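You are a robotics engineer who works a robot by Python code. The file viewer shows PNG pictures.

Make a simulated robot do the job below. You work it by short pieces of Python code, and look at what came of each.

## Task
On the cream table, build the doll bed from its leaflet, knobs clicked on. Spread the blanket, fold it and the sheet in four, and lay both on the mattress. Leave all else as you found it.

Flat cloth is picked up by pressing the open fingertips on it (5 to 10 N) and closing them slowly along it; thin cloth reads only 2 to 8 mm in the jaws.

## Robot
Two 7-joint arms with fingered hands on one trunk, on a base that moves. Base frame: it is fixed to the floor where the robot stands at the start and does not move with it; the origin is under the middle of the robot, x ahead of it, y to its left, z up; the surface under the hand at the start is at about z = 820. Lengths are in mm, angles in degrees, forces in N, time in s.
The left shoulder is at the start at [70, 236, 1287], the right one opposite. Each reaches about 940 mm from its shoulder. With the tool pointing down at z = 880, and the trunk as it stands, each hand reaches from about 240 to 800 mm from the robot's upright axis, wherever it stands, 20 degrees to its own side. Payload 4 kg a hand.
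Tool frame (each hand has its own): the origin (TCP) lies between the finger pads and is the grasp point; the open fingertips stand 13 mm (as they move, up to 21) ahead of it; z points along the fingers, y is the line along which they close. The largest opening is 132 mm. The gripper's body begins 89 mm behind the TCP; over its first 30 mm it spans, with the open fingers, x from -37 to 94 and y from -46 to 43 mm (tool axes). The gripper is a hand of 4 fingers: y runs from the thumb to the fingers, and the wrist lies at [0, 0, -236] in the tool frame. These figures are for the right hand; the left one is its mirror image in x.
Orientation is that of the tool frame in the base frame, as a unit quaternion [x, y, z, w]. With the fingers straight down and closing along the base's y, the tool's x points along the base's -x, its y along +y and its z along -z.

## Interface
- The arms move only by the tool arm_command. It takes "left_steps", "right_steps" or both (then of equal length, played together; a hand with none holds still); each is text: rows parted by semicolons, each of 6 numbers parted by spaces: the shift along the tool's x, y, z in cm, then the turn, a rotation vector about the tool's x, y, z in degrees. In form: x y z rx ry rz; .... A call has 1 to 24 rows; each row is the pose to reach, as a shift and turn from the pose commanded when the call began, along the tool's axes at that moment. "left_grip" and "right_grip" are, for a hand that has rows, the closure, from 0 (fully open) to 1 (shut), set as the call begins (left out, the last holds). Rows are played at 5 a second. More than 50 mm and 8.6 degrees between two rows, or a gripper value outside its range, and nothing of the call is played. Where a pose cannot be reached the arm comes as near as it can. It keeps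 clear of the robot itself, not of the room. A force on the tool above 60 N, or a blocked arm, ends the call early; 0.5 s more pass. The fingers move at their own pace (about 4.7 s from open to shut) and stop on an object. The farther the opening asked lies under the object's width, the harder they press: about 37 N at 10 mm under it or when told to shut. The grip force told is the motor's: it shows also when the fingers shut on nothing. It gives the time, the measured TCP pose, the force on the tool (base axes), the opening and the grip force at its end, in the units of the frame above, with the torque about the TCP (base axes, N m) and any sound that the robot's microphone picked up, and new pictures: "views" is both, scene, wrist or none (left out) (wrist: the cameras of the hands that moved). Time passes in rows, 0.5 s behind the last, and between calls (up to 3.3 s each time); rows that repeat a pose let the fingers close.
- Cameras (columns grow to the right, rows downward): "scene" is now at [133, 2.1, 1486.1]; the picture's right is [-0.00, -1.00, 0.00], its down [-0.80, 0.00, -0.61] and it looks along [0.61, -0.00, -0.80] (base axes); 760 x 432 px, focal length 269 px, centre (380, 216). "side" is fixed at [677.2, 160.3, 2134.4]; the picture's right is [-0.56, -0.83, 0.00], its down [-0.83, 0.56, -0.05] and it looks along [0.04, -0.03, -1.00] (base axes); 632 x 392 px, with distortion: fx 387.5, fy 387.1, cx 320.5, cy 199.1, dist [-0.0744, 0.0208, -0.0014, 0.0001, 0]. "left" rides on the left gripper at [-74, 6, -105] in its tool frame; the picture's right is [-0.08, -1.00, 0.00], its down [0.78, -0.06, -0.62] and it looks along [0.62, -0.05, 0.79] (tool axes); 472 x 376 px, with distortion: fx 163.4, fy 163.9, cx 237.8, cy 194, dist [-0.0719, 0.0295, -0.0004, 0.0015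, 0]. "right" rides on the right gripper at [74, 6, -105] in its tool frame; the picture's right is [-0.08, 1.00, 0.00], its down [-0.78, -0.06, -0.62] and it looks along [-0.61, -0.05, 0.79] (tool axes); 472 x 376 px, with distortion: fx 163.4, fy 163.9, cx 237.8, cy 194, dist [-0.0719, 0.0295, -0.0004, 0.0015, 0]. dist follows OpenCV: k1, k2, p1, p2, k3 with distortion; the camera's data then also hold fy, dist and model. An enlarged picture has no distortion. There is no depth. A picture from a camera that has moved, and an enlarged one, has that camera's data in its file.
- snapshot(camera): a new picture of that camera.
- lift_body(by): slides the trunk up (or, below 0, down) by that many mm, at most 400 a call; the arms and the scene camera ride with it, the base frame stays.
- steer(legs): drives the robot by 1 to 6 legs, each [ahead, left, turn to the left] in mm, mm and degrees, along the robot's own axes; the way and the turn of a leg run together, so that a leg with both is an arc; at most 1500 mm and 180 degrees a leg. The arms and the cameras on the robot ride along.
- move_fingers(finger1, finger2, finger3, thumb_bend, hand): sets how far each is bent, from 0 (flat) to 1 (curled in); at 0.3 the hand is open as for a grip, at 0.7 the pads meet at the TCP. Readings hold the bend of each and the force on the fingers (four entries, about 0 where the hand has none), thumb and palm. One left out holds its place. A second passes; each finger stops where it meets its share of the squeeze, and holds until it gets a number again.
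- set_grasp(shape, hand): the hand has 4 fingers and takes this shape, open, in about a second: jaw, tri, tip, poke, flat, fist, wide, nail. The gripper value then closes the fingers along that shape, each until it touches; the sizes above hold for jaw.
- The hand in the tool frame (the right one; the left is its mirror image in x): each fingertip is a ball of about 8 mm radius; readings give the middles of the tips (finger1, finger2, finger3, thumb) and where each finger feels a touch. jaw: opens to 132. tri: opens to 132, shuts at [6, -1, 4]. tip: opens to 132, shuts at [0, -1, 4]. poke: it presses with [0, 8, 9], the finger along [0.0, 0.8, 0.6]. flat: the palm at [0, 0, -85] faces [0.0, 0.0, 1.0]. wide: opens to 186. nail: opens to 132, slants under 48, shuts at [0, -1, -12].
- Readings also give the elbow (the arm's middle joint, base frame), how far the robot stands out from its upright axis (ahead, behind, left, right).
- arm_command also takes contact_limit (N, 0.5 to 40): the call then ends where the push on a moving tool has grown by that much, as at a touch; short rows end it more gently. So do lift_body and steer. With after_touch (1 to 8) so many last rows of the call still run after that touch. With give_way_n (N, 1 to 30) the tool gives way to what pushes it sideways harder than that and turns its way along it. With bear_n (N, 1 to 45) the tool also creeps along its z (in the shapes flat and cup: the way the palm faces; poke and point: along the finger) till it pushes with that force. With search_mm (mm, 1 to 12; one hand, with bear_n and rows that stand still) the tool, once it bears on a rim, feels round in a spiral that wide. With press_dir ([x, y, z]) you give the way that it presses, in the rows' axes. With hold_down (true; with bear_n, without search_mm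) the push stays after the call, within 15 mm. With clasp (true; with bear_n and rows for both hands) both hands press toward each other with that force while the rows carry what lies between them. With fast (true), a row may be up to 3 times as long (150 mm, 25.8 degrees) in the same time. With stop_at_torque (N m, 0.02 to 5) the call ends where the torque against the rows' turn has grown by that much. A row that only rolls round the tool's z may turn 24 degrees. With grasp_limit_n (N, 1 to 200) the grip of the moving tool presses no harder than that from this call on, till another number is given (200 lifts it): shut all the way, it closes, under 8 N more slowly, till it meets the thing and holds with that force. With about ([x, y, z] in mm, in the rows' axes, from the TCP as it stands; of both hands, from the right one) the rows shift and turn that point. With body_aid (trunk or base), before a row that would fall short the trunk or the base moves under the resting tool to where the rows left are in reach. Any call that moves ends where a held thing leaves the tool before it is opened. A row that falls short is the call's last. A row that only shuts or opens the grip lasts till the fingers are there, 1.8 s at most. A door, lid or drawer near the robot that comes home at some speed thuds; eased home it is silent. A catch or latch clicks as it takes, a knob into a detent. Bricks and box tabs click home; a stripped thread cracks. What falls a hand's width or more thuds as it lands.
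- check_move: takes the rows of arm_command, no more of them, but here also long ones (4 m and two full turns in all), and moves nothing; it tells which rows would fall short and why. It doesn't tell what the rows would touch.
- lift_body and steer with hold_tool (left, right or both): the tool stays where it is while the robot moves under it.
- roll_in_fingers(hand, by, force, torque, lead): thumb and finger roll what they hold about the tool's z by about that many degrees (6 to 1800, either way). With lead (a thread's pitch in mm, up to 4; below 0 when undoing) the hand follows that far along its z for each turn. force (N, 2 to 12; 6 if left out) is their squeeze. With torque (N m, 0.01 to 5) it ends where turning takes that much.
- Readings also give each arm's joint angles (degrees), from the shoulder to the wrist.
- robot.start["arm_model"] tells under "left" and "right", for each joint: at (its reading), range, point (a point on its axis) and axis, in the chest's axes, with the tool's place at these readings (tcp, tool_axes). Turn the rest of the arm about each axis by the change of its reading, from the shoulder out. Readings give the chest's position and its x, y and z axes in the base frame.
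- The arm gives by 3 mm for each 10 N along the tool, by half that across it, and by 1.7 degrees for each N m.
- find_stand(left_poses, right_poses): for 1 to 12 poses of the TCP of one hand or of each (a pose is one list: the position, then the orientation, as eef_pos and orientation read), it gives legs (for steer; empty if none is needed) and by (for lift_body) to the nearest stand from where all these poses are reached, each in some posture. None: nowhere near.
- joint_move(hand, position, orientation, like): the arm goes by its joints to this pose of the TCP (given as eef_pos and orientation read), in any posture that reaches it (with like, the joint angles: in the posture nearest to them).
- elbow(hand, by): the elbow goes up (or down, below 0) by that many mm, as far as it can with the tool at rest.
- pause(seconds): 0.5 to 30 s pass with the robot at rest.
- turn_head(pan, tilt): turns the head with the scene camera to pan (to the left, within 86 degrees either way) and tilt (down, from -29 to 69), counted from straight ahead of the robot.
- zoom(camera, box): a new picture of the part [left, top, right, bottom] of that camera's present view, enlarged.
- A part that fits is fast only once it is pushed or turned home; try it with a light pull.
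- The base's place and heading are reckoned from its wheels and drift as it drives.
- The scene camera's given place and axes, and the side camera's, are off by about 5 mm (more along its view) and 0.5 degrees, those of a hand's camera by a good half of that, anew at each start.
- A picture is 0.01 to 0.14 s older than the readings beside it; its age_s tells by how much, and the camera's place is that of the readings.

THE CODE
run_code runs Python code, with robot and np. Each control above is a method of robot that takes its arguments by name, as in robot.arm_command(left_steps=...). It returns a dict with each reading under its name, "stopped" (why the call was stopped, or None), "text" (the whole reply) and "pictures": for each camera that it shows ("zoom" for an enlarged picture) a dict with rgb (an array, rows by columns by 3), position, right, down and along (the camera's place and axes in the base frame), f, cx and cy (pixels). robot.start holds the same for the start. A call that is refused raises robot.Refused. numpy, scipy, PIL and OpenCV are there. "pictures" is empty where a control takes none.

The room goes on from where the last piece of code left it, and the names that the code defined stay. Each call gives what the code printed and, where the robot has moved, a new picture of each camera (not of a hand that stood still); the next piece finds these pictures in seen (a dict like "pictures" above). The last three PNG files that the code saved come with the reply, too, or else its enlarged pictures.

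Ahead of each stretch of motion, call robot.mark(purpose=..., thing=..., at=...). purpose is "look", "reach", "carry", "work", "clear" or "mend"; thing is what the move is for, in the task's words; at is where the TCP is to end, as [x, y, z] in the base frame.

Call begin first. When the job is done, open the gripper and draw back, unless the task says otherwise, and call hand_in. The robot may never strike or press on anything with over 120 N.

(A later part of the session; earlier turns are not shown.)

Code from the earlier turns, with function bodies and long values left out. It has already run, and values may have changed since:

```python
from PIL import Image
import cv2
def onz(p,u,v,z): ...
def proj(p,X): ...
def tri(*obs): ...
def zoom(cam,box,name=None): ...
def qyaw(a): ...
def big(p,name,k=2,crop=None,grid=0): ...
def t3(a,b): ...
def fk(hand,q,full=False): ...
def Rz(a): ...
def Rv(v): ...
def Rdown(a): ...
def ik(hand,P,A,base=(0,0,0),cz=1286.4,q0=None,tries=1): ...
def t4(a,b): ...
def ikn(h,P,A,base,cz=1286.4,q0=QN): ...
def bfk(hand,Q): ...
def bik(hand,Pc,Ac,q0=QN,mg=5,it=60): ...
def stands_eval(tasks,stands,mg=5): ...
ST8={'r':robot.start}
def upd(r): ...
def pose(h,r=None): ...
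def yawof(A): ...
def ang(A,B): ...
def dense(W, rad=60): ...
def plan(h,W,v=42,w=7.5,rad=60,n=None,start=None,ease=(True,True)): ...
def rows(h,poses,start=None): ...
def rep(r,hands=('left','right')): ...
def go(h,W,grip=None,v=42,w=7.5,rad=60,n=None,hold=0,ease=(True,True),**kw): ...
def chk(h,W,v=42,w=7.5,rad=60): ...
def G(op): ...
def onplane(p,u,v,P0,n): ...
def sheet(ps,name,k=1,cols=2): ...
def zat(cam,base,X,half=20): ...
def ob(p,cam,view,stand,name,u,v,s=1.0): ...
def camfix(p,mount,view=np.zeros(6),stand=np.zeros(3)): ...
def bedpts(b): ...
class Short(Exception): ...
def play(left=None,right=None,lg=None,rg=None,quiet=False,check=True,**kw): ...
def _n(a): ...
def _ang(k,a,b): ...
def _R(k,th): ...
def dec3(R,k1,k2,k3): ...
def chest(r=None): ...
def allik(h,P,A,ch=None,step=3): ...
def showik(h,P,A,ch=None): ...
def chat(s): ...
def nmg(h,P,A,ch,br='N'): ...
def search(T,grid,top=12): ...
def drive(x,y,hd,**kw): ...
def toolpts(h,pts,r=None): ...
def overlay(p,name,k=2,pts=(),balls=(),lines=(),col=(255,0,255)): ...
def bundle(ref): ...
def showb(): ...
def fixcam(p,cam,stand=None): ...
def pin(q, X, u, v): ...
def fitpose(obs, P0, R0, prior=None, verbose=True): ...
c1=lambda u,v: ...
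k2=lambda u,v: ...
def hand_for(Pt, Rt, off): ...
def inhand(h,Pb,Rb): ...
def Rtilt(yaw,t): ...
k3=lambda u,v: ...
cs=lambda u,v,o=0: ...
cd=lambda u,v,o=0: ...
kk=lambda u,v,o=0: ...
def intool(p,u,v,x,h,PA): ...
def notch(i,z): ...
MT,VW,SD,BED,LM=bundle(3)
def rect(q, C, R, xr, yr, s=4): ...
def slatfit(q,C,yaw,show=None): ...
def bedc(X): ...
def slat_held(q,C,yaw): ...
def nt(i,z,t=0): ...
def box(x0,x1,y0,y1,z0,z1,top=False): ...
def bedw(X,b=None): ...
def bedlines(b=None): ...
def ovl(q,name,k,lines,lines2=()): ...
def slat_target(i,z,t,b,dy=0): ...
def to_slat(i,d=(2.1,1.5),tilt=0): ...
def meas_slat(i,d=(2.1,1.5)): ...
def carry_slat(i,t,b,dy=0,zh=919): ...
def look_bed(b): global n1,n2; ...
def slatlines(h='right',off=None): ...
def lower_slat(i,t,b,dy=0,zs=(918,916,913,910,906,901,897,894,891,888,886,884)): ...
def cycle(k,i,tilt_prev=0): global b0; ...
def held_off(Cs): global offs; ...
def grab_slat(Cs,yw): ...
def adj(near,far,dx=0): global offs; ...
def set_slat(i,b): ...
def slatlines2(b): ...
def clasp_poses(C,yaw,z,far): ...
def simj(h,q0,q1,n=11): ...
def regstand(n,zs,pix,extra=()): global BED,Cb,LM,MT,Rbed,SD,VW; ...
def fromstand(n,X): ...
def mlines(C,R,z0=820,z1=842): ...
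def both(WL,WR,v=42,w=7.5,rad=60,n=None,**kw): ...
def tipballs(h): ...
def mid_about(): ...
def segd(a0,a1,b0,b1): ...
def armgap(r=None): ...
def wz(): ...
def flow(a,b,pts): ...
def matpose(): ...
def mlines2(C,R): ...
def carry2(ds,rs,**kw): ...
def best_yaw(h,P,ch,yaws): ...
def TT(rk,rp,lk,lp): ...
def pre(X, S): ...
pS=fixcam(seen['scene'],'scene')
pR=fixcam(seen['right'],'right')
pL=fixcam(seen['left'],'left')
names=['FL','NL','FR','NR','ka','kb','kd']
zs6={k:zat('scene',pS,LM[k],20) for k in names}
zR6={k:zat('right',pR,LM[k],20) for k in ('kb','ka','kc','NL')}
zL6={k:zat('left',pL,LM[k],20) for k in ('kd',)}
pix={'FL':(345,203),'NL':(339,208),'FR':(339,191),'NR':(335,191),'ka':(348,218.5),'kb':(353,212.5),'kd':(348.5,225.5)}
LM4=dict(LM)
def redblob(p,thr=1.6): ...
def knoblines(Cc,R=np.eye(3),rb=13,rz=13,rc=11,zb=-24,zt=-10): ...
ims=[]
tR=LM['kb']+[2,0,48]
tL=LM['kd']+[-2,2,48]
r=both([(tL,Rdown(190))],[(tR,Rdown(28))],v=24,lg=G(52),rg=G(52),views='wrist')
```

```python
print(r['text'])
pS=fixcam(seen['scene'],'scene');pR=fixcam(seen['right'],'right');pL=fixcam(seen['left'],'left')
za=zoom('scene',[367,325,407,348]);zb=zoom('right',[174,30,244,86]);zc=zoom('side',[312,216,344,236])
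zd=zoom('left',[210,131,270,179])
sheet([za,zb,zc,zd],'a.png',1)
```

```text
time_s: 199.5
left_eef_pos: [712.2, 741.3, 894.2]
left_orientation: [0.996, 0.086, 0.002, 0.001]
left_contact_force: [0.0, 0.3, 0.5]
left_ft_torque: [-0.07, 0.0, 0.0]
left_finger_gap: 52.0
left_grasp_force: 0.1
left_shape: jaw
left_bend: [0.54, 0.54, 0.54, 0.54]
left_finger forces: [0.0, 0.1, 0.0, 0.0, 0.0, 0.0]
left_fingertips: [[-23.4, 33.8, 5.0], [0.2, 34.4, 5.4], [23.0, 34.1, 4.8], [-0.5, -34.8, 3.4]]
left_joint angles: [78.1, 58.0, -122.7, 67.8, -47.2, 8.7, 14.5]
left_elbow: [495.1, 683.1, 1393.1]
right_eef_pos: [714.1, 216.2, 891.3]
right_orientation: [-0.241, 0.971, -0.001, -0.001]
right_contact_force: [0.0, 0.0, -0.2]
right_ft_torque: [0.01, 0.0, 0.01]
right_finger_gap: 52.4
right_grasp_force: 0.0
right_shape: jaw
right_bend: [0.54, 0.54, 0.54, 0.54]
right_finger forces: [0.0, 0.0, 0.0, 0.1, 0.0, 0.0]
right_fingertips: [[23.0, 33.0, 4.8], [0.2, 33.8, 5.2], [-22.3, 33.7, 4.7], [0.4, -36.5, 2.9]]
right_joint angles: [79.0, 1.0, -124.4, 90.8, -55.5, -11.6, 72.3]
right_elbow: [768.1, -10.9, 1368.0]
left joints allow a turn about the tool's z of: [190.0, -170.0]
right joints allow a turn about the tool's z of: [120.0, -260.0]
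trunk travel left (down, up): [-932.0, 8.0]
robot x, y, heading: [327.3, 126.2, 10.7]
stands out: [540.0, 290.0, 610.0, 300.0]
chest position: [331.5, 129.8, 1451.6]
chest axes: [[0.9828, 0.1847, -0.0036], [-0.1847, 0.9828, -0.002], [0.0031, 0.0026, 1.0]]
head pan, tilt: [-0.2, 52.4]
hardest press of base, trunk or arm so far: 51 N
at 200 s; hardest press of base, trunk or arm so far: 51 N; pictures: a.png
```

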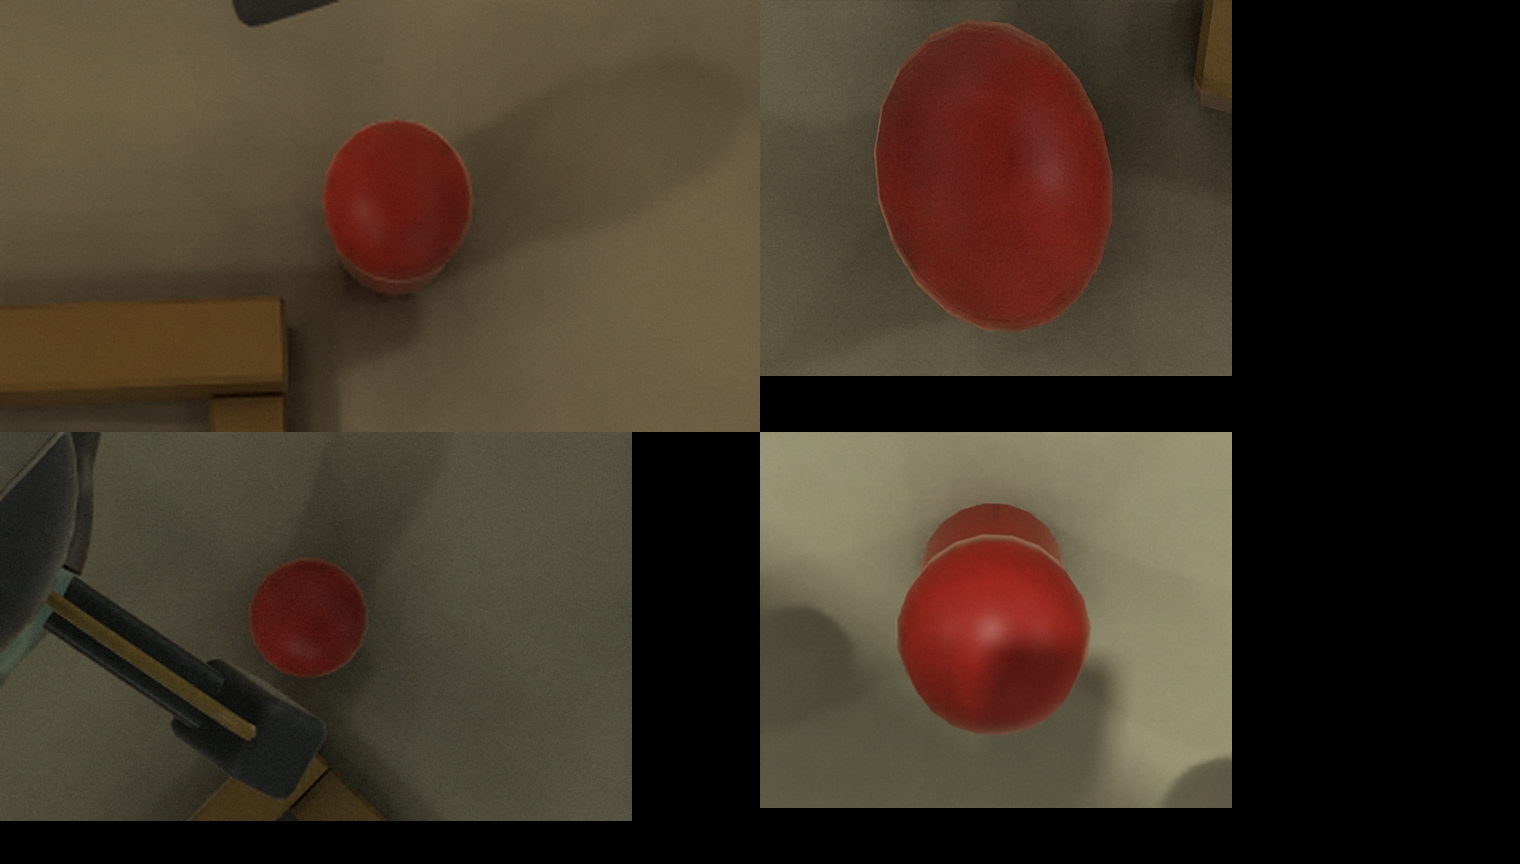

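```python
from scipy.optimize import least_squares
def rays(p,uv):
    uv=np.atleast_2d(np.array(uv,float));d=np.c_[(uv[:,0]-p['cx'])/p['f'],(uv[:,1]-p['cy'])/p.get('fy',p['f']),np.ones(len(uv))]
    d=d@np.array([p['right'],p['down'],p['along']]);return d/np.linalg.norm(d,axis=1)[:,None]
def fitball(q,seed=None,R=13.0,thr=1.45,dbg=False):
    m=redblob(q,thr);nl,lab,st,cen=cv2.connectedComponentsWithStats(m)
    if seed is None: j=1+st[1:,4].argmax()
    else: j=1+np.argmin([np.hypot(*(cen[i]-seed))+(1e6 if st[i,4]<200 else 0) for i in range(1,nl)])
    c=max(cv2.findContours((lab==j).astype(np.uint8),cv2.RETR_EXTERNAL,cv2.CHAIN_APPROX_NONE)[0],key=len)[:,0,:].astype(float)
    D=rays(q,c);rng=np.random.default_rng(0);best=None;tol=1.3/q['f']
    for _ in range(1500):
        a=D[rng.choice(len(D),3,replace=False)];nrm=np.cross(a[1]-a[0],a[2]-a[0])
        if np.linalg.norm(nrm)<1e-12: continue
        nrm/=np.linalg.norm(nrm);nrm*=np.sign(nrm@a[0]);th=np.arccos(np.clip(nrm@a[0],-1,1))
        e=np.arccos(np.clip(D@nrm,-1,1))-th;s=(np.abs(e)<tol).sum()
        if best is None or s>best[0]: best=(s,nrm,th,np.abs(e)<2*tol)
    s,nrm,th,inl=best;w=np.linalg.lstsq(D[inl],np.ones(inl.sum()),rcond=None)[0];nrm=w/np.linalg.norm(w);th=np.arccos(1/np.linalg.norm(w))+0.5/q['f']
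    return nrm,th,q['position']+nrm*R/np.sin(th),inl.mean()
def atz(q,d,z): return q['position']+d*(z-q['position'][2])/d[2]
for nm,z,cam,st in (('scene',za,'scene',None),('right',zb,'right',None),('side',zc,'side',0),('left',zd,'left',None)):
    q=fixcam(z,cam,st);d,th,C,fr=fitball(q);X=atz(q,d,843.5)
    print(nm,'by size',C.round(1),'at z 843.5',X.round(1),'radius there %.2f'%(np.linalg.norm(X-q['position'])*np.sin(th)),round(fr,2))
for k,z,cam in (('kd',zL6['kd'],'left'),('kb',zR6['kb'],'right'),('kc',zR6['kc'],'right'),('ka',zR6['ka'],'right')):
    q=fixcam(z,cam);d,th,C,fr=fitball(q);X=atz(q,d,843.5);print(k,cam,'by size',C.round(1),X.round(1),'radius there %.2f'%(np.linalg.norm(X-q['position'])*np.sin(th)),LM[k].round(1))
```

```text
scene by size [637.2 159.3 872.2] at z 843.5 [644.2 159.5 843.5] radius there 13.47 0.71
right by size [646.8 161.7 846.5] at z 843.5 [646.8 161.2 843.5] radius there 13.26 1.0
side by size [645.  159.2 879.2] at z 843.5 [644.  158.9 843.5] radius there 13.37 1.0
left by size [710.5 742.6 843.3] at z 843.5 [710.3 742.6 843.5] radius there 12.98 0.69
kd left by size [709.4 742.3 848.7] [710.7 743.  843.5] radius there 13.20 [713.8 740.2 845.5]
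kb right by size [712.7 219.1 855.3] [715.  220.  843.5] radius there 13.41 [711.9 217.  843.5]
kc right by size [867.2 217.  852. ] [872.3 217.6 843.5] radius there 13.29 [867.4 214.8 844.8]
ka right by size [696.3 316.2 854.4] [697.9 319.8 843.5] radius there 13.38 [694.4 316.6 843.3]
at 200 s; hardest press of base, trunk or arm so far: 51 N; pictures: none, as the robot has not moved
```

```python
kR=np.array([646.8,161.2,845.3]);kL=np.array([710.4,742.7,843.7])
AR=Rdown(0);AL=Rdown(190)
gR=kR-AR@[0,-1.2,4.3];gL=kL-AL@[0,-0.4,4.5]
robot.mark(purpose='reach',thing='knobs',at=gR.round().tolist())
r=both([(gL,AL)],[(gR+[0,0,38],AR),(gR,AR)],v=22,rad=20,lg=G(46),rg=G(46),views='wrist')
def ballintool(h,half=36):
    P,A=pose(h);p=fixcam(robot.snapshot(camera=h)['pictures'][h],h)
    z=fixcam(zat(h,p,P+A@[0,0,4],half),h);d,th,C,fr=fitball(z,seed=proj(z,P+A@[0,0,4])[0])
    Ct=A.T@(C-P);print(h,'ball in tool',Ct.round(1),'inl',round(fr,2),'tips',ST8['r'][h+'_fingertips'])
    return z,Ct,C
zr,cr,Cr=ballintool('right');zl,cl,Cl=ballintool('left')
Image.fromarray(np.hstack([overlay(zr,None,1,balls=[(Cr,13)]+[(p,8.5) for p in toolpts('right',r['right_fingertips'])]),overlay(zl,None,1,balls=[(Cl,13)]+[(p,8.5) for p in toolpts('left',r['left_fingertips'])])])).save('a.png')
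```

```text
left P [710.9 742.4 848.4] yaw -170.1 z-axis [-0.0, 0.004, -1.0] F [0.0, 0.4, 0.4] T [-0.08, 0.01, 0.0] gap 46.7 grip 0.0 q [71, 53, -122, 60, -42, 11, 14] elb [513.0, 666.0, 1362.1]
right P [647.2 162.4 849.5] yaw 0.1 z-axis [-0.002, 0.006, -1.0] F [0.2, -0.3, 0.6] T [0.07, 0.04, 0.01] gap 46.0 grip 0.2 q [69, 8, -124, 99, -55, -26, 100] elb [756.8, -57.0, 1314.0]
t 201.4 stopped: None | right_touch: [[21.5, 30.9, 14.7], -, -, -] | left joints allow a turn about the tool's z of: [200.0, -180.0] | right joints allow a turn about the tool's z of: [90.0, -280.0] | hardest press of base, trunk or arm so far: 51 N
right ball in tool [ 0.6 -2.1  6.1] inl 0.64 tips [[22.7, 30.8, 5.6], [0.1, 31.3, 5.3], [-22.9, 30.4, 5.1], [0.2, -33.3, 3.2]]
left ball in tool [ 0.1 -0.3  6.7] inl 0.66 tips [[-22.7, 30.7, 4.7], [0.0, 30.8, 5.7], [23.5, 30.7, 5.1], [-0.6, -33.4, 4.1]]
at 201 s; hardest press of base, trunk or arm so far: 51 N; pictures: scene, right, left, side, a.png
```

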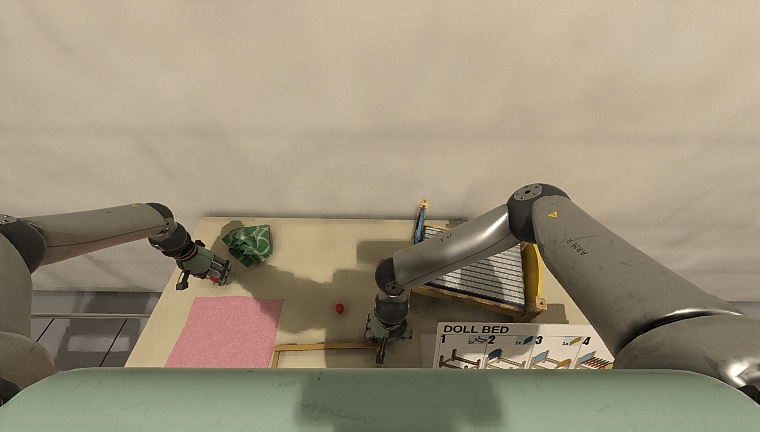

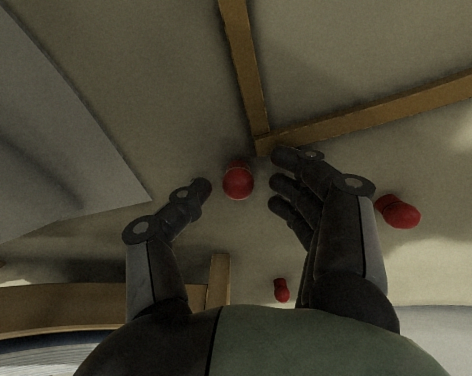

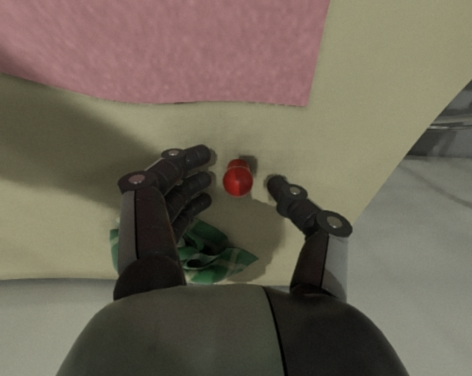

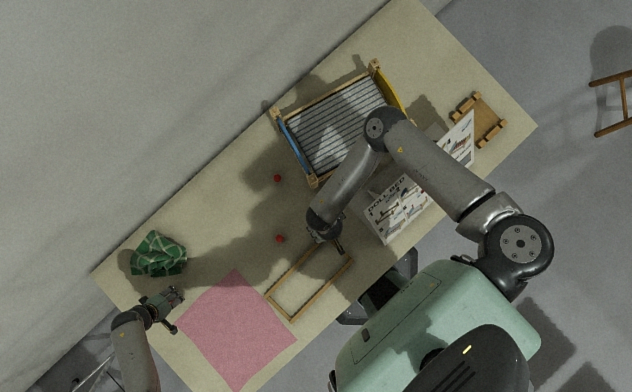

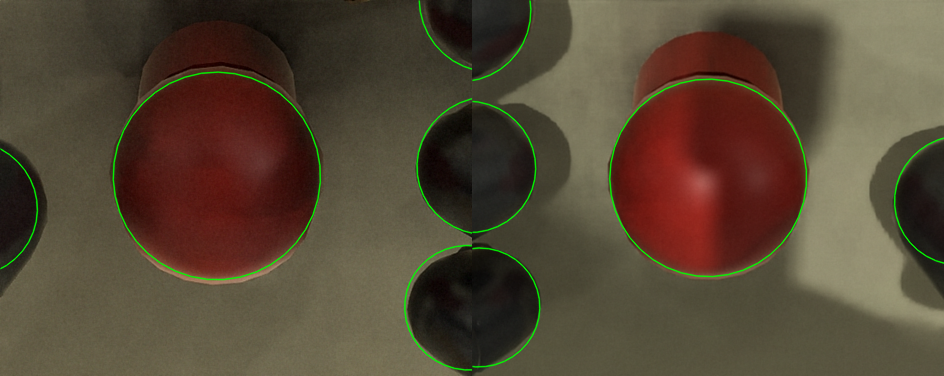

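```python
PR,AR=pose('right');PL,AL=pose('left')
r=play(left=[(PL,AL)]*2,right=[(PR+[0,0,1.2],AR)]*2,lg=1.0,rg=1.0,grasp_limit_n=200,views='wrist')
for h in ('left','right'): print(r[h+'_finger forces'],r[h+'_fingertips'])
```

```text
left P [710.8 742.5 848.5] yaw -170.1 z-axis [-0.0, 0.004, -1.0] F [0.0, 0.3, 0.4] T [-0.06, 0.0, 0.0] gap 30.8 grip 0.1 q [71, 53, -122, 60, -42, 11, 14] elb [512.2, 666.1, 1362.0]
right P [646.8 162.2 850.2] yaw 0.1 z-axis [-0.002, 0.006, -1.0] F [0.2, -0.2, 0.0] T [0.04, 0.04, 0.0] gap 30.1 grip 0.0 q [70, 8, -124, 99, -55, -26, 100] elb [756.8, -57.0, 1314.0]
t 202.2 stopped: None | left joints allow a turn about the tool's z of: [200.0, -180.0] | right joints allow a turn about the tool's z of: [90.0, -280.0] | hardest press of base, trunk or arm so far: 51 N
[0.0, 0.0, 0.1, 0.1, 0.1, 0.0] [[-22.7, 22.8, 4.9], [-0.1, 23.4, 5.9], [22.6, 22.6, 4.5], [-0.2, -25.0, 4.2]]
[0.0, 0.0, 0.0, 0.0, 0.0, 0.0] [[23.0, 23.2, 5.0], [0.3, 23.2, 4.7], [-22.4, 22.2, 5.0], [-0.3, -25.2, 2.9]]
at 202 s; hardest press of base, trunk or arm so far: 51 N; pictures: scene, right, left, side
```

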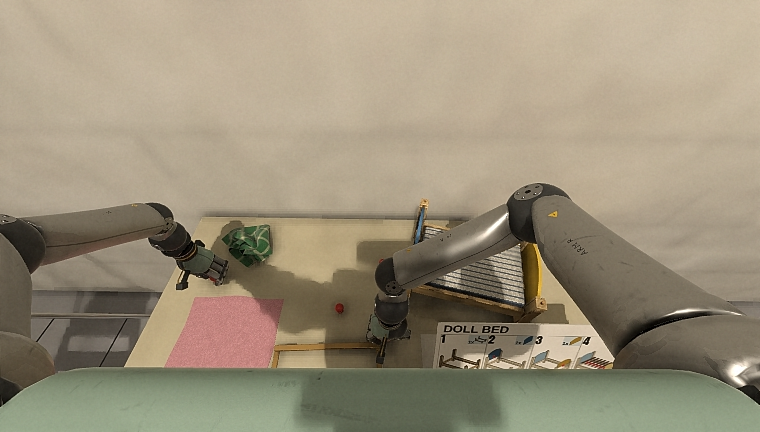

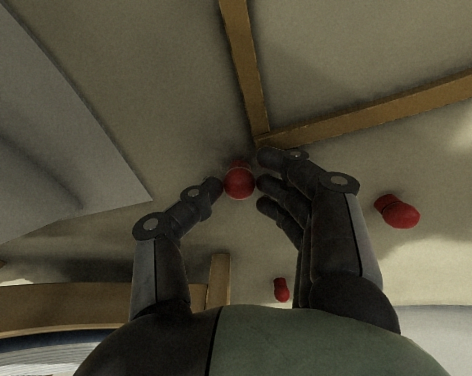

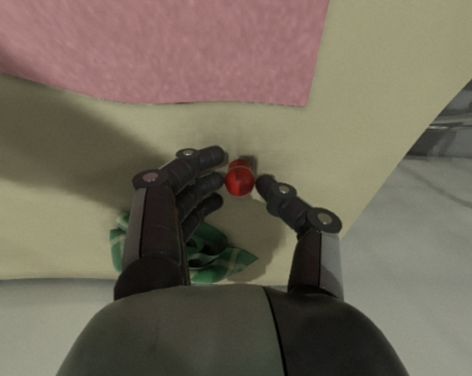

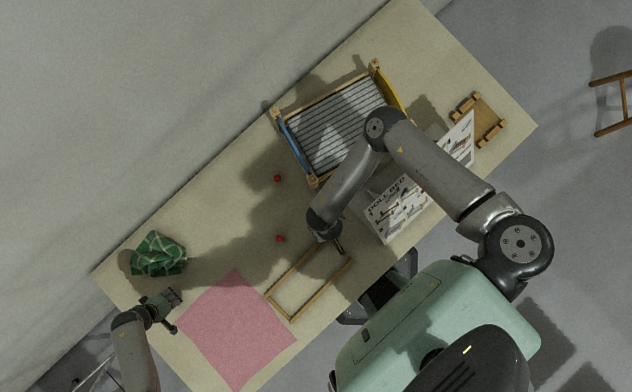

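```python
r=upd(robot.pause(seconds=0.5));rep(r)
for h in ('left','right'): print(r[h+'_finger forces'],r[h+'_fingertips'])
zr,cr,Cr=ballintool('right');zl,cl,Cl=ballintool('left')
PR,AR=pose('right');PL,AL=pose('left')
Image.fromarray(np.hstack([overlay(zr,None,2,balls=[(Cr,13)],lines=knoblines(Cr,zb=-22,zt=-12)),overlay(zl,None,2,balls=[(Cl,13)],lines=knoblines(Cl,zb=-22,zt=-12))])).save('a.png')
```

```text
left P [710.7 742.6 848.7] yaw -170.0 z-axis [-0.0, 0.004, -1.0] F [-0.1, 0.5, 0.7] T [-0.09, 0.0, 0.0] gap 19.6 grip 0.0 q [71, 53, -122, 60, -42, 11, 14] elb [512.2, 666.1, 1362.0]
right P [646.9 162.1 850.7] yaw 0.1 z-axis [-0.002, 0.006, -1.0] F [0.1, -0.2, 0.0] T [0.05, 0.02, 0.0] gap 18.9 grip 0.1 q [70, 8, -124, 99, -55, -26, 100] elb [757.1, -56.9, 1315.2]
t 202.9 stopped: None | left_mean force: [-0.1, 0.53, 0.83] | left_touch: [-, -, -, [-0.6, -14.2, 5.9]] | right_mean force: [0.18, -0.22, 0.14] | right_touch: [-, [-0.3, 12.0, 7.6], -, [-0.4, -13.7, 6.1]] | hardest press of base, trunk or arm so far: 51 N
[0.0, 0.3, 0.0, 0.0, 0.3, 0.1] [[-23.3, 12.9, 5.0], [-0.1, 20.1, 5.5], [22.8, 13.0, 5.6], [-0.1, -22.2, 4.3]]
[0.0, 0.4, 0.0, 0.0, 0.4, 0.0] [[23.0, 13.2, 4.7], [0.3, 20.1, 6.8], [-23.4, 13.4, 5.3], [0.2, -22.7, 3.9]]
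right ball in tool [ 0.  -1.3  7.2] inl 0.24 tips [[23.0, 13.2, 4.7], [0.3, 20.1, 6.8], [-23.4, 13.4, 5.3], [0.2, -22.7, 3.9]]
left ball in tool [ 0.4 -2.   7.5] inl 0.29 tips [[-23.3, 12.9, 5.0], [-0.1, 20.1, 5.5], [22.8, 13.0, 5.6], [-0.1, -22.2, 4.3]]
at 203 s; hardest press of base, trunk or arm so far: 51 N; pictures: scene, right, left, side, a.png
```

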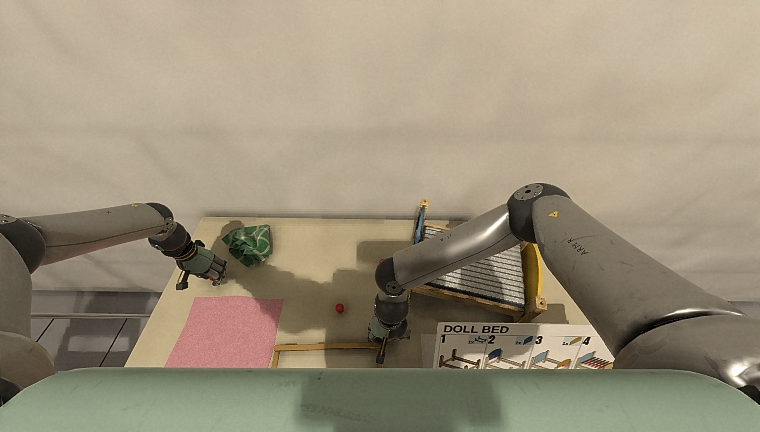

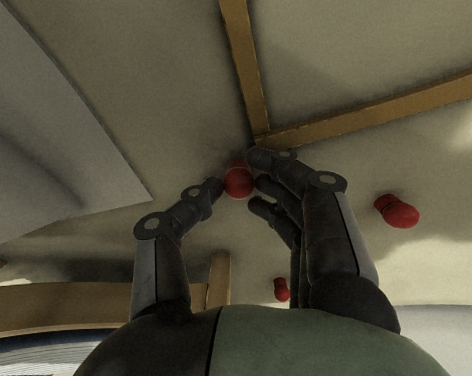

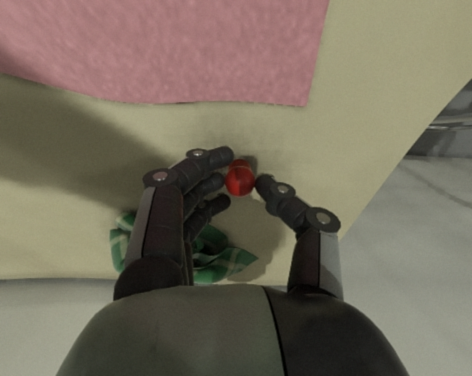

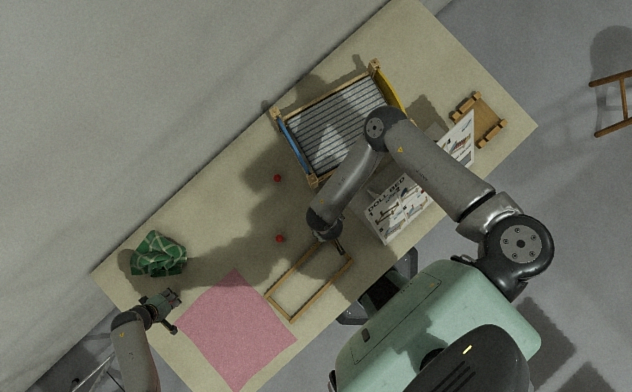

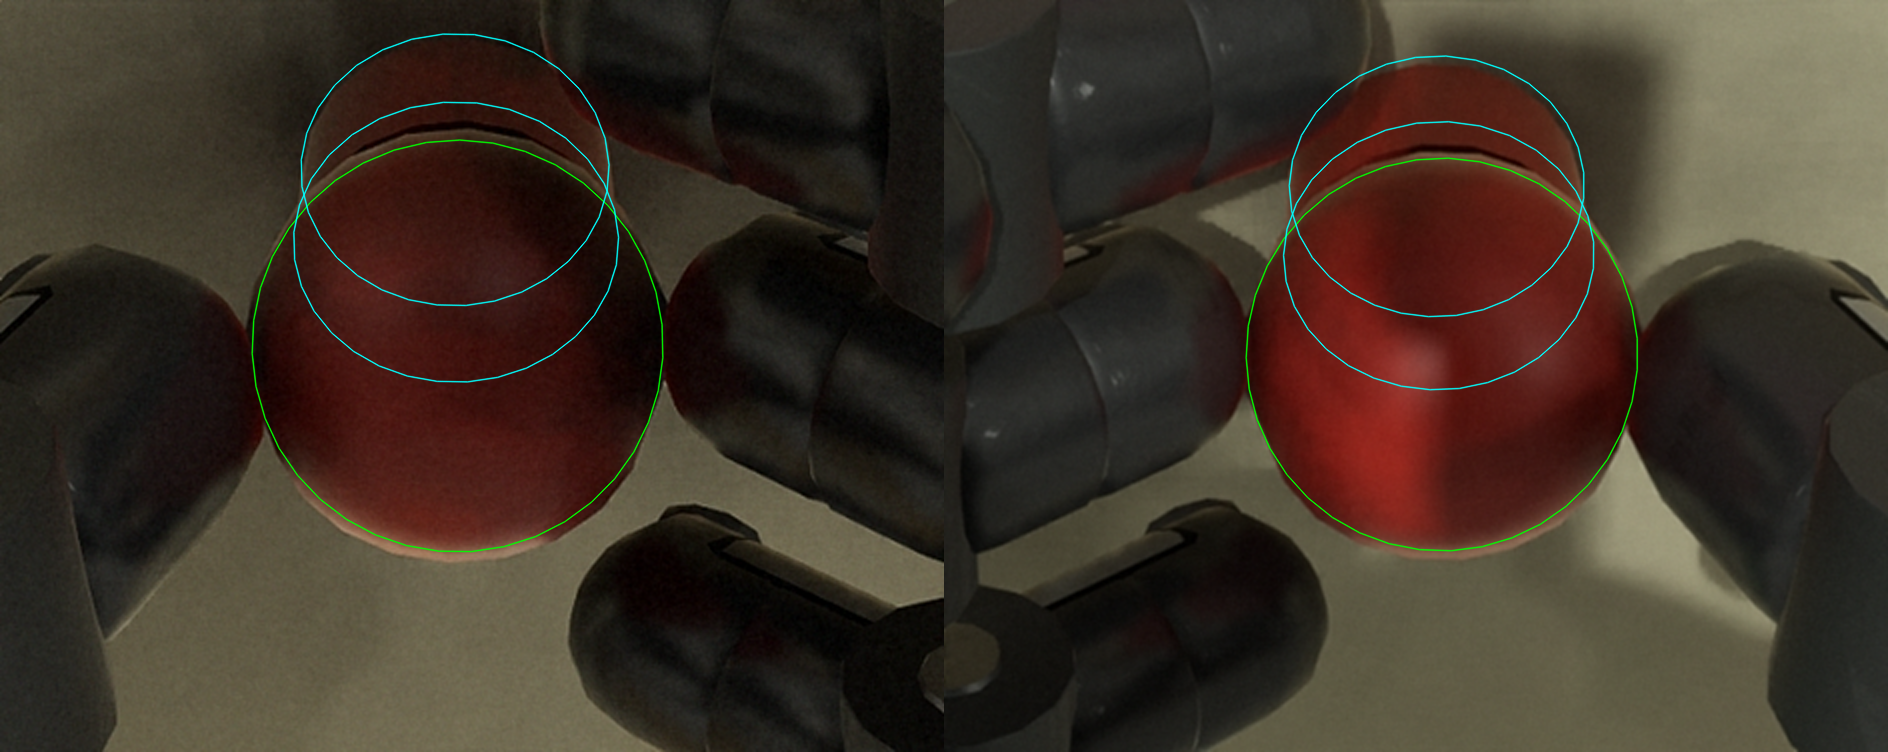

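```python
r=upd(robot.pause(seconds=0.8));rep(r)
for h in ('left','right'): print(r[h+'_finger forces'],r[h+'_fingertips'])
zr,cr,Cr=ballintool('right');zl,cl,Cl=ballintool('left')
Image.fromarray(np.hstack([overlay(zr,None,2,balls=[(Cr,13)],lines=knoblines(Cr,zb=-22,zt=-12)),overlay(zl,None,2,balls=[(Cl,13)],lines=knoblines(Cl,zb=-22,zt=-12))])).save('a.png')
```

```text
left P [710.5 743.1 849.4] yaw -170.0 z-axis [0.001, 0.006, -1.0] F [-0.1, 1.7, 2.6] T [-0.03, 0.01, 0.0] gap 12.2 grip 36.3 q [71, 53, -122, 60, -42, 11, 14] elb [512.2, 666.1, 1362.0]
right P [646.5 161.9 851.4] yaw 0.1 z-axis [-0.002, 0.006, -1.0] F [0.4, 0.0, -0.5] T [0.02, 0.08, -0.01] gap 12.2 grip 37.3 q [70, 8, -124, 99, -55, -26, 100] elb [758.0, -57.9, 1314.8]
t 203.7 stopped: None | left_mean force: [-0.1, 0.69, 0.97] | left_touch: [-, [-0.9, 19.4, 6.8], -, [-0.1, -5.4, 3.2]] | right_mean force: [0.12, -0.47, 0.42] | right_touch: [-, [-0.3, 22.4, 7.0], -, [0.1, -4.5, 1.1]] | hardest press of base, trunk or arm so far: 51 N
[0.1, 15.8, 0.1, 0.1, 17.0, 0.0] [[-23.4, -4.4, -0.2], [0.3, 25.2, 7.4], [22.8, -4.0, 0.5], [-0.6, -11.3, -0.5]]
[0.0, 19.4, 0.1, 0.0, 18.9, 0.0] [[23.2, -6.9, -1.9], [0.1, 26.9, 7.0], [-22.7, -5.9, -2.5], [0.0, -9.9, -0.7]]
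right ball in tool [2.2 6.7 3.8] inl 0.28 tips [[23.2, -6.9, -1.9], [0.1, 26.9, 7.0], [-22.7, -5.9, -2.5], [0.0, -9.9, -0.7]]
left ball in tool [-5.9  4.2 -1.4] inl 0.25 tips [[-23.4, -4.4, -0.2], [0.3, 25.2, 7.4], [22.8, -4.0, 0.5], [-0.6, -11.3, -0.5]]
at 204 s; hardest press of base, trunk or arm so far: 51 N; pictures: scene, right, left, side, a.png
```

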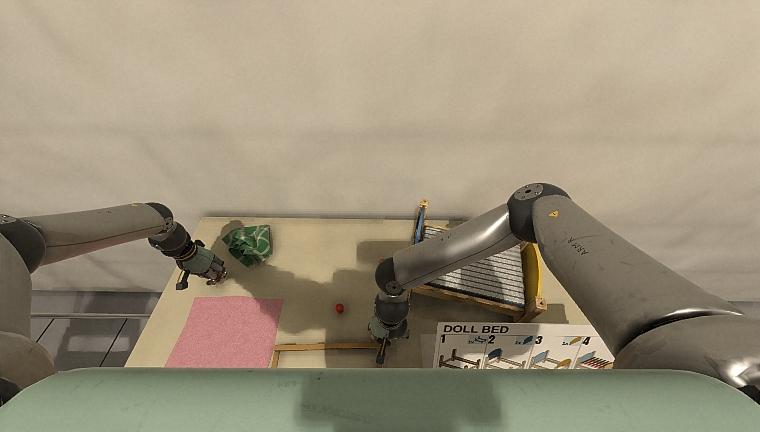

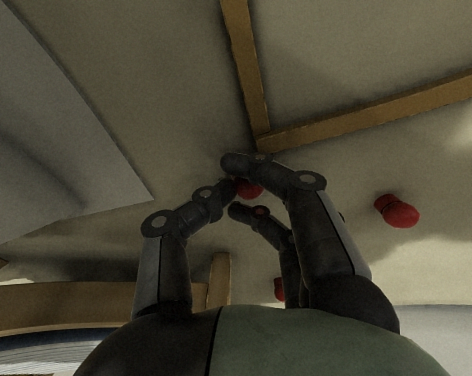

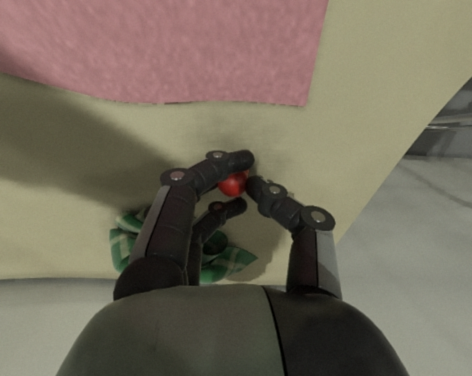

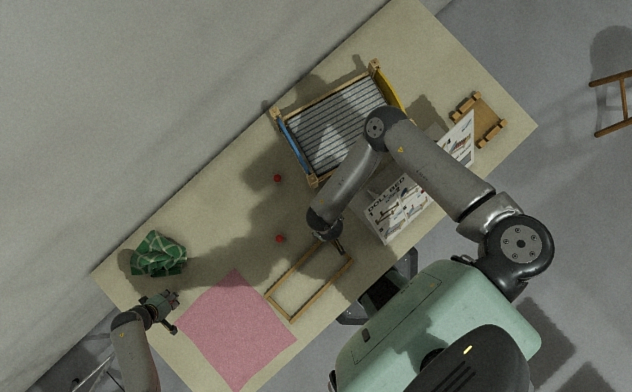

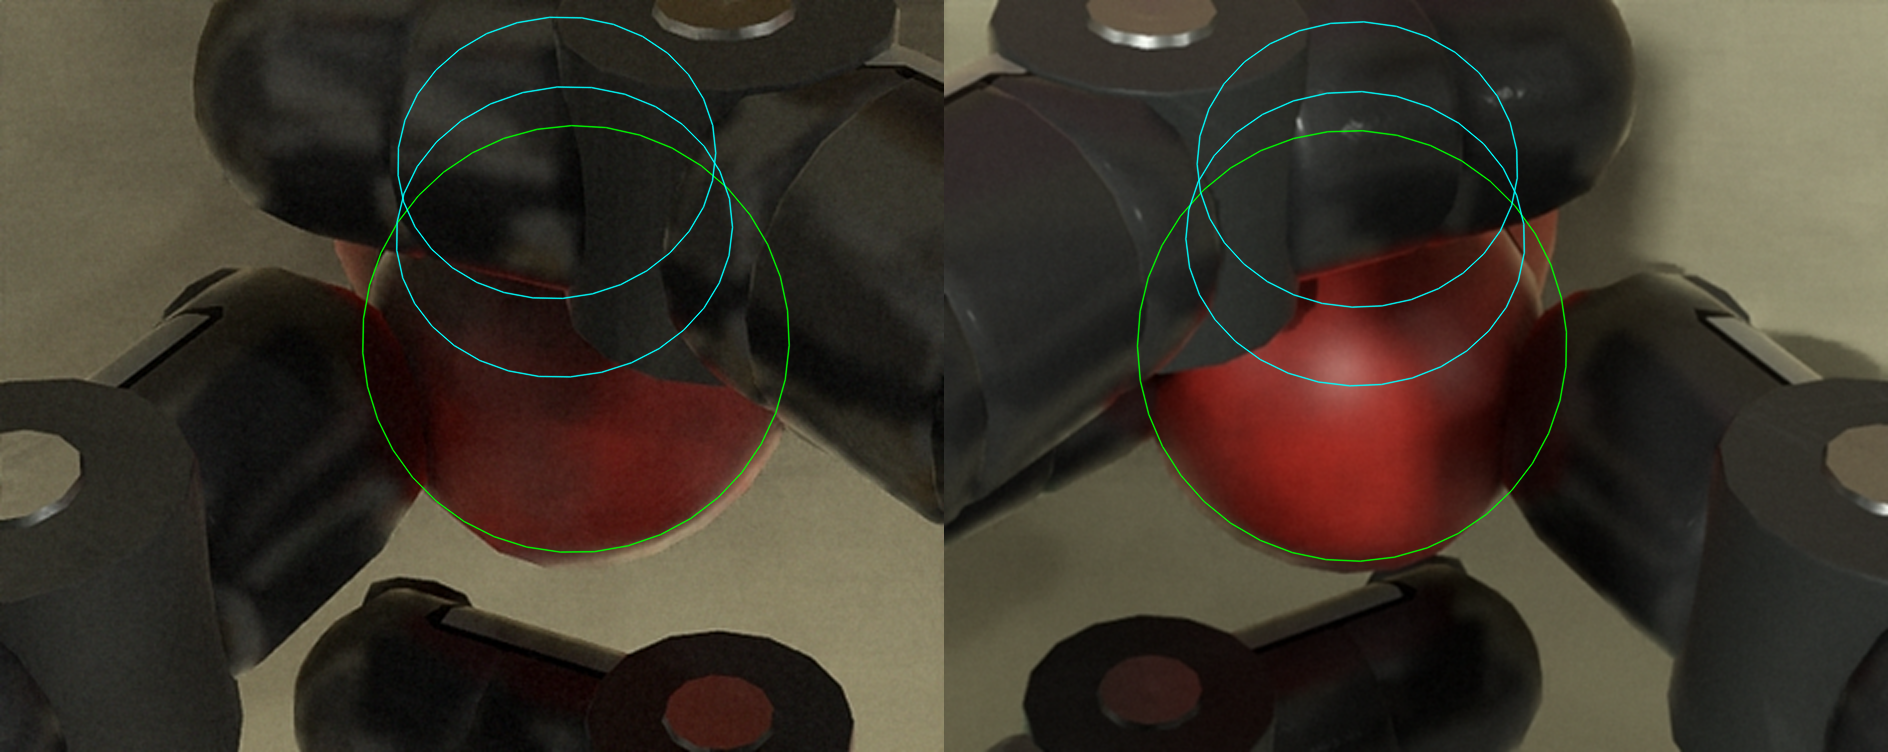

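```python
PR,AR=pose('right');PL,AL=pose('left')
robot.mark(purpose='mend',thing='knobs',at=(PR+[0,0,9]).round().tolist())
r=play(left=[(PL,AL)]*9,right=[(PR,AR)]*7+[(PR+[0,0,5],AR),(PR+[0,0,9],AR)],lg=G(46),rg=G(46),views='wrist')
zr,cr,Cr=ballintool('right');zl,cl,Cl=ballintool('left')
Image.fromarray(np.hstack([overlay(zr,None,1,balls=[(Cr,13)],lines=knoblines(Cr,zb=-22,zt=-12)),overlay(zl,None,1,balls=[(Cl,13)],lines=knoblines(Cl,zb=-22,zt=-12))])).save('a.png')
print(Cr,Cl)
```

```text
left P [710.4 742.6 848.6] yaw -170.1 z-axis [-0.001, 0.006, -1.0] F [0.0, 0.3, 0.2] T [-0.06, 0.0, 0.0] gap 45.8 grip 0.0 q [71, 53, -122, 60, -42, 11, 14] elb [512.2, 666.1, 1362.0]
right P [647.2 162.8 860.1] yaw 0.1 z-axis [-0.0, 0.006, -1.0] F [0.2, 0.0, -0.4] T [0.01, 0.04, 0.0] gap 46.5 grip 0.1 q [70, 8, -124, 101, -56, -26, 101] elb [760.1, -59.1, 1319.9]
t 207.2 stopped: None | left joints allow a turn about the tool's z of: [200.0, -180.0] | right joints allow a turn about the tool's z of: [80.0, -280.0] | hardest press of base, trunk or arm so far: 51 N
right ball in tool [ 0.5  2.6 15.2] inl 0.6 tips [[22.7, 30.0, 4.6], [0.3, 32.2, 6.8], [-22.6, 30.9, 4.8], [0.2, -32.1, 3.0]]
left ball in tool [0.4 2.  6.8] inl 0.66 tips [[-22.3, 31.3, 5.0], [-0.4, 31.4, 5.9], [23.2, 30.4, 4.3], [-0.8, -32.5, 4.8]]
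[646.7 165.5 844.9] [711.1 740.7 841.8]
at 207 s; hardest press of base, trunk or arm so far: 51 N; pictures: scene, right, left, side, a.png
```

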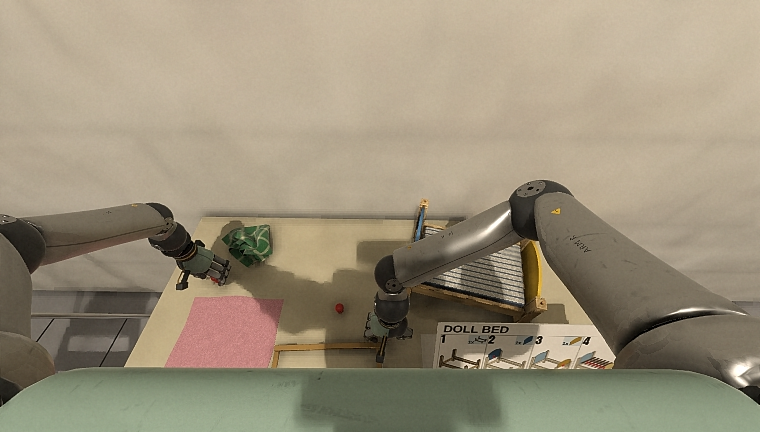

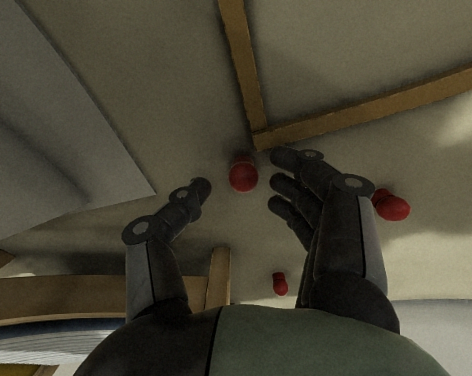

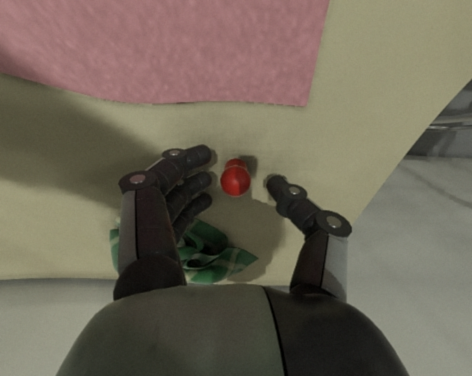

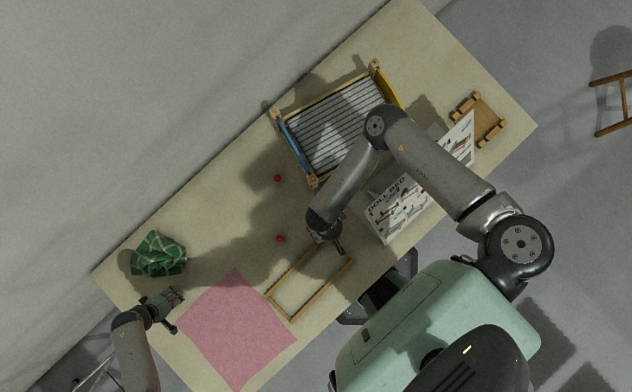

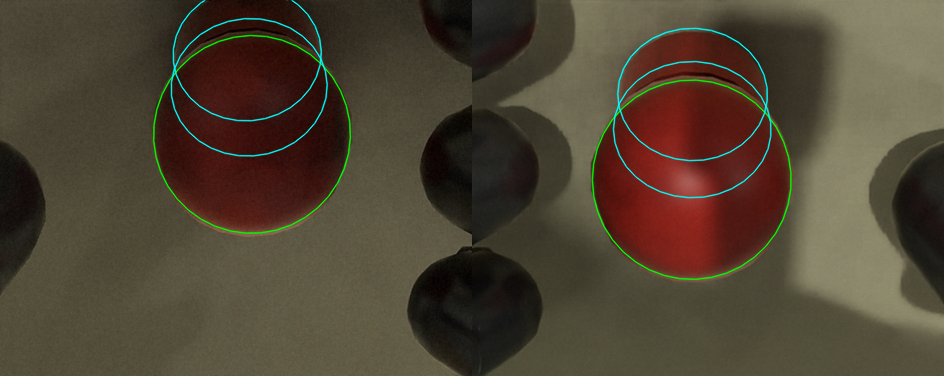

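```python
r=upd(robot.set_grasp(shape='tip',hand='right'));print(r['right_fingertips'],r['right_contact_force'])
r=upd(robot.set_grasp(shape='tip',hand='left'));print(r['left_fingertips'],r['left_contact_force'])
PR,AR=pose('right');PL,AL=pose('left')
gR=np.array([646.7,165.5,845.5])-AR@[0,-1.3,5.2];gL=np.array([711.0,740.8,842.5])-AL@[0,-0.8,5.5]
robot.mark(purpose='reach',thing='knobs',at=gR.round().tolist())
k=16
rr=[(PR+(gR-PR)*np.clip((i-11)/4,0,1),AR) for i in range(k)];ll=[(PL+(gL-PL)*np.clip((i-11)/4,0,1),AL) for i in range(k)]
r=play(left=ll,right=rr,lg=1.0,rg=1.0,grasp_limit_n=12,views='wrist')
for h in ('left','right'): print(r[h+'_finger forces'],r[h+'_fingertips'])
```

```text
[[22.4, 97.2, -8.0], [0.1, 73.3, 6.3], [-22.3, 98.1, -8.3], [0.3, -73.7, 5.4]] [0.3, -0.1, -0.3]
[[-22.9, 97.8, -7.9], [0.2, 73.6, 6.2], [22.7, 96.7, -7.8], [0.3, -73.5, 4.0]] [0.2, 0.3, 0.3]
left P [711.1 740.2 848.3] yaw -170.1 z-axis [0.001, 0.006, -1.0] F [0.1, 0.2, 0.9] T [-0.07, 0.04, 0.0] gap 20.0 grip 12.2 q [71, 52, -122, 59, -42, 11, 14] elb [514.0, 664.9, 1360.0]
right P [646.9 165.  859.3] yaw 0.2 z-axis [0.0, -0.006, -1.0] F [0.3, -4.9, 24.1] T [-0.32, 0.06, 0.01] gap 16.1 grip 4.9 q [70, 8, -123, 100, -57, -25, 101] elb [757.9, -52.9, 1318.0]
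t 218.0 stopped: None | left_touch: [-, [0.7, 7.8, 7.1], -, [-0.1, -18.2, 5.4]] | right_touch: [-, [-1.2, 2.7, 10.0], -, [0.2, -17.4, 8.6]] | left joints allow a turn about the tool's z of: [200.0, -180.0] | right joints allow a turn about the tool's z of: [90.0, -280.0] | hardest press of base, trunk or arm so far: 51 N
[0.1, 11.3, 0.0, 0.0, 11.4, 0.0] [[-23.7, 83.9, 2.5], [-0.2, 13.6, 5.1], [23.0, 78.3, 4.4], [-0.5, -24.8, 4.1]]
[0.0, 8.4, 0.0, 0.0, 20.3, 0.0] [[22.8, 91.8, -4.0], [0.4, 5.7, 2.8], [-23.9, 92.0, -3.9], [0.1, -21.6, 2.9]]
at 218 s; hardest press of base, trunk or arm so far: 51 N; pictures: scene, right, left, side
```

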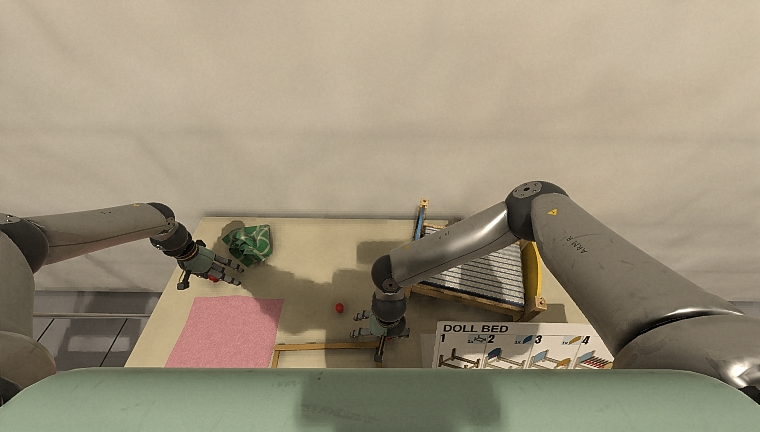

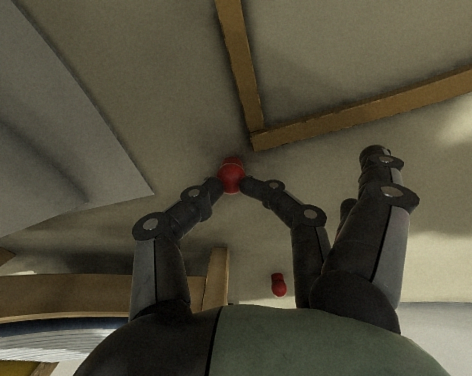

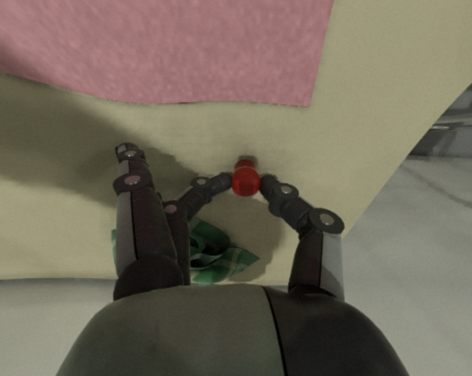

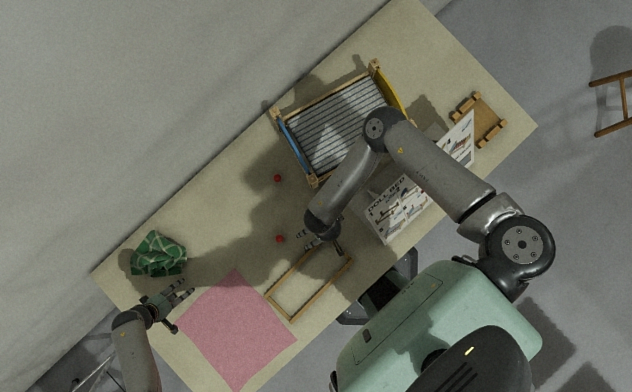

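```python
robot.mark(purpose='mend',thing='knob',at=gR.round().tolist())
r=upd(robot.arm_command(right_steps='0 0 -1.0 0 0 0; 0 0 -1.1 0 0 0; 0 0 -1.1 0 0 0; 0 0 -1.1 0 0 0',right_grip=G(46),views='wrist'));rep(r,['right'])
zr,cr,Cr=ballintool('right',44);zl,cl,Cl=ballintool('left',44)
Image.fromarray(np.hstack([overlay(zr,None,2,balls=[(Cr,13)],lines=knoblines(Cr,zb=-22,zt=-12)),overlay(zl,None,2,balls=[(Cl,13)],lines=knoblines(Cl,zb=-22,zt=-12))])).save('a.png')
print(Cr,Cl)
```

```text
right P [647.1 166.3 862.4] yaw 0.1 z-axis [-0.002, 0.006, -1.0] F [0.3, 0.0, -0.2] T [0.02, 0.04, 0.0] gap 43.7 grip 0.0 q [70, 8, -123, 101, -57, -26, 101] elb [759.1, -56.1, 1318.9]
t 219.2 stopped: None | left_mean force: [-0.25, 0.0, 1.24] | left_touch: [-, [-0.5, 8.3, 6.8], -, [0.0, -17.8, 4.9]] | right_mean force: [0.22, -0.01, -0.22] | right joints allow a turn about the tool's z of: [80.0, -290.0] | hardest press of base, trunk or arm so far: 51 N
right ball in tool [ 0.3 -6.6 17.3] inl 0.64 tips [[23.1, 99.2, -10.8], [-0.2, 25.9, 5.3], [-22.9, 100.1, -9.5], [-0.9, -33.9, 2.9]]
left ball in tool [ 0.6 -7.   6.7] inl 0.42 tips [[-23.7, 83.9, 2.5], [-0.2, 13.6, 5.1], [23.0, 78.3, 4.4], [-0.5, -24.8, 4.1]]
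[646.7 159.8 845.1] [710.7 747.6 841.7]
at 219 s; hardest press of base, trunk or arm so far: 51 N; pictures: scene, right, side, a.png
```

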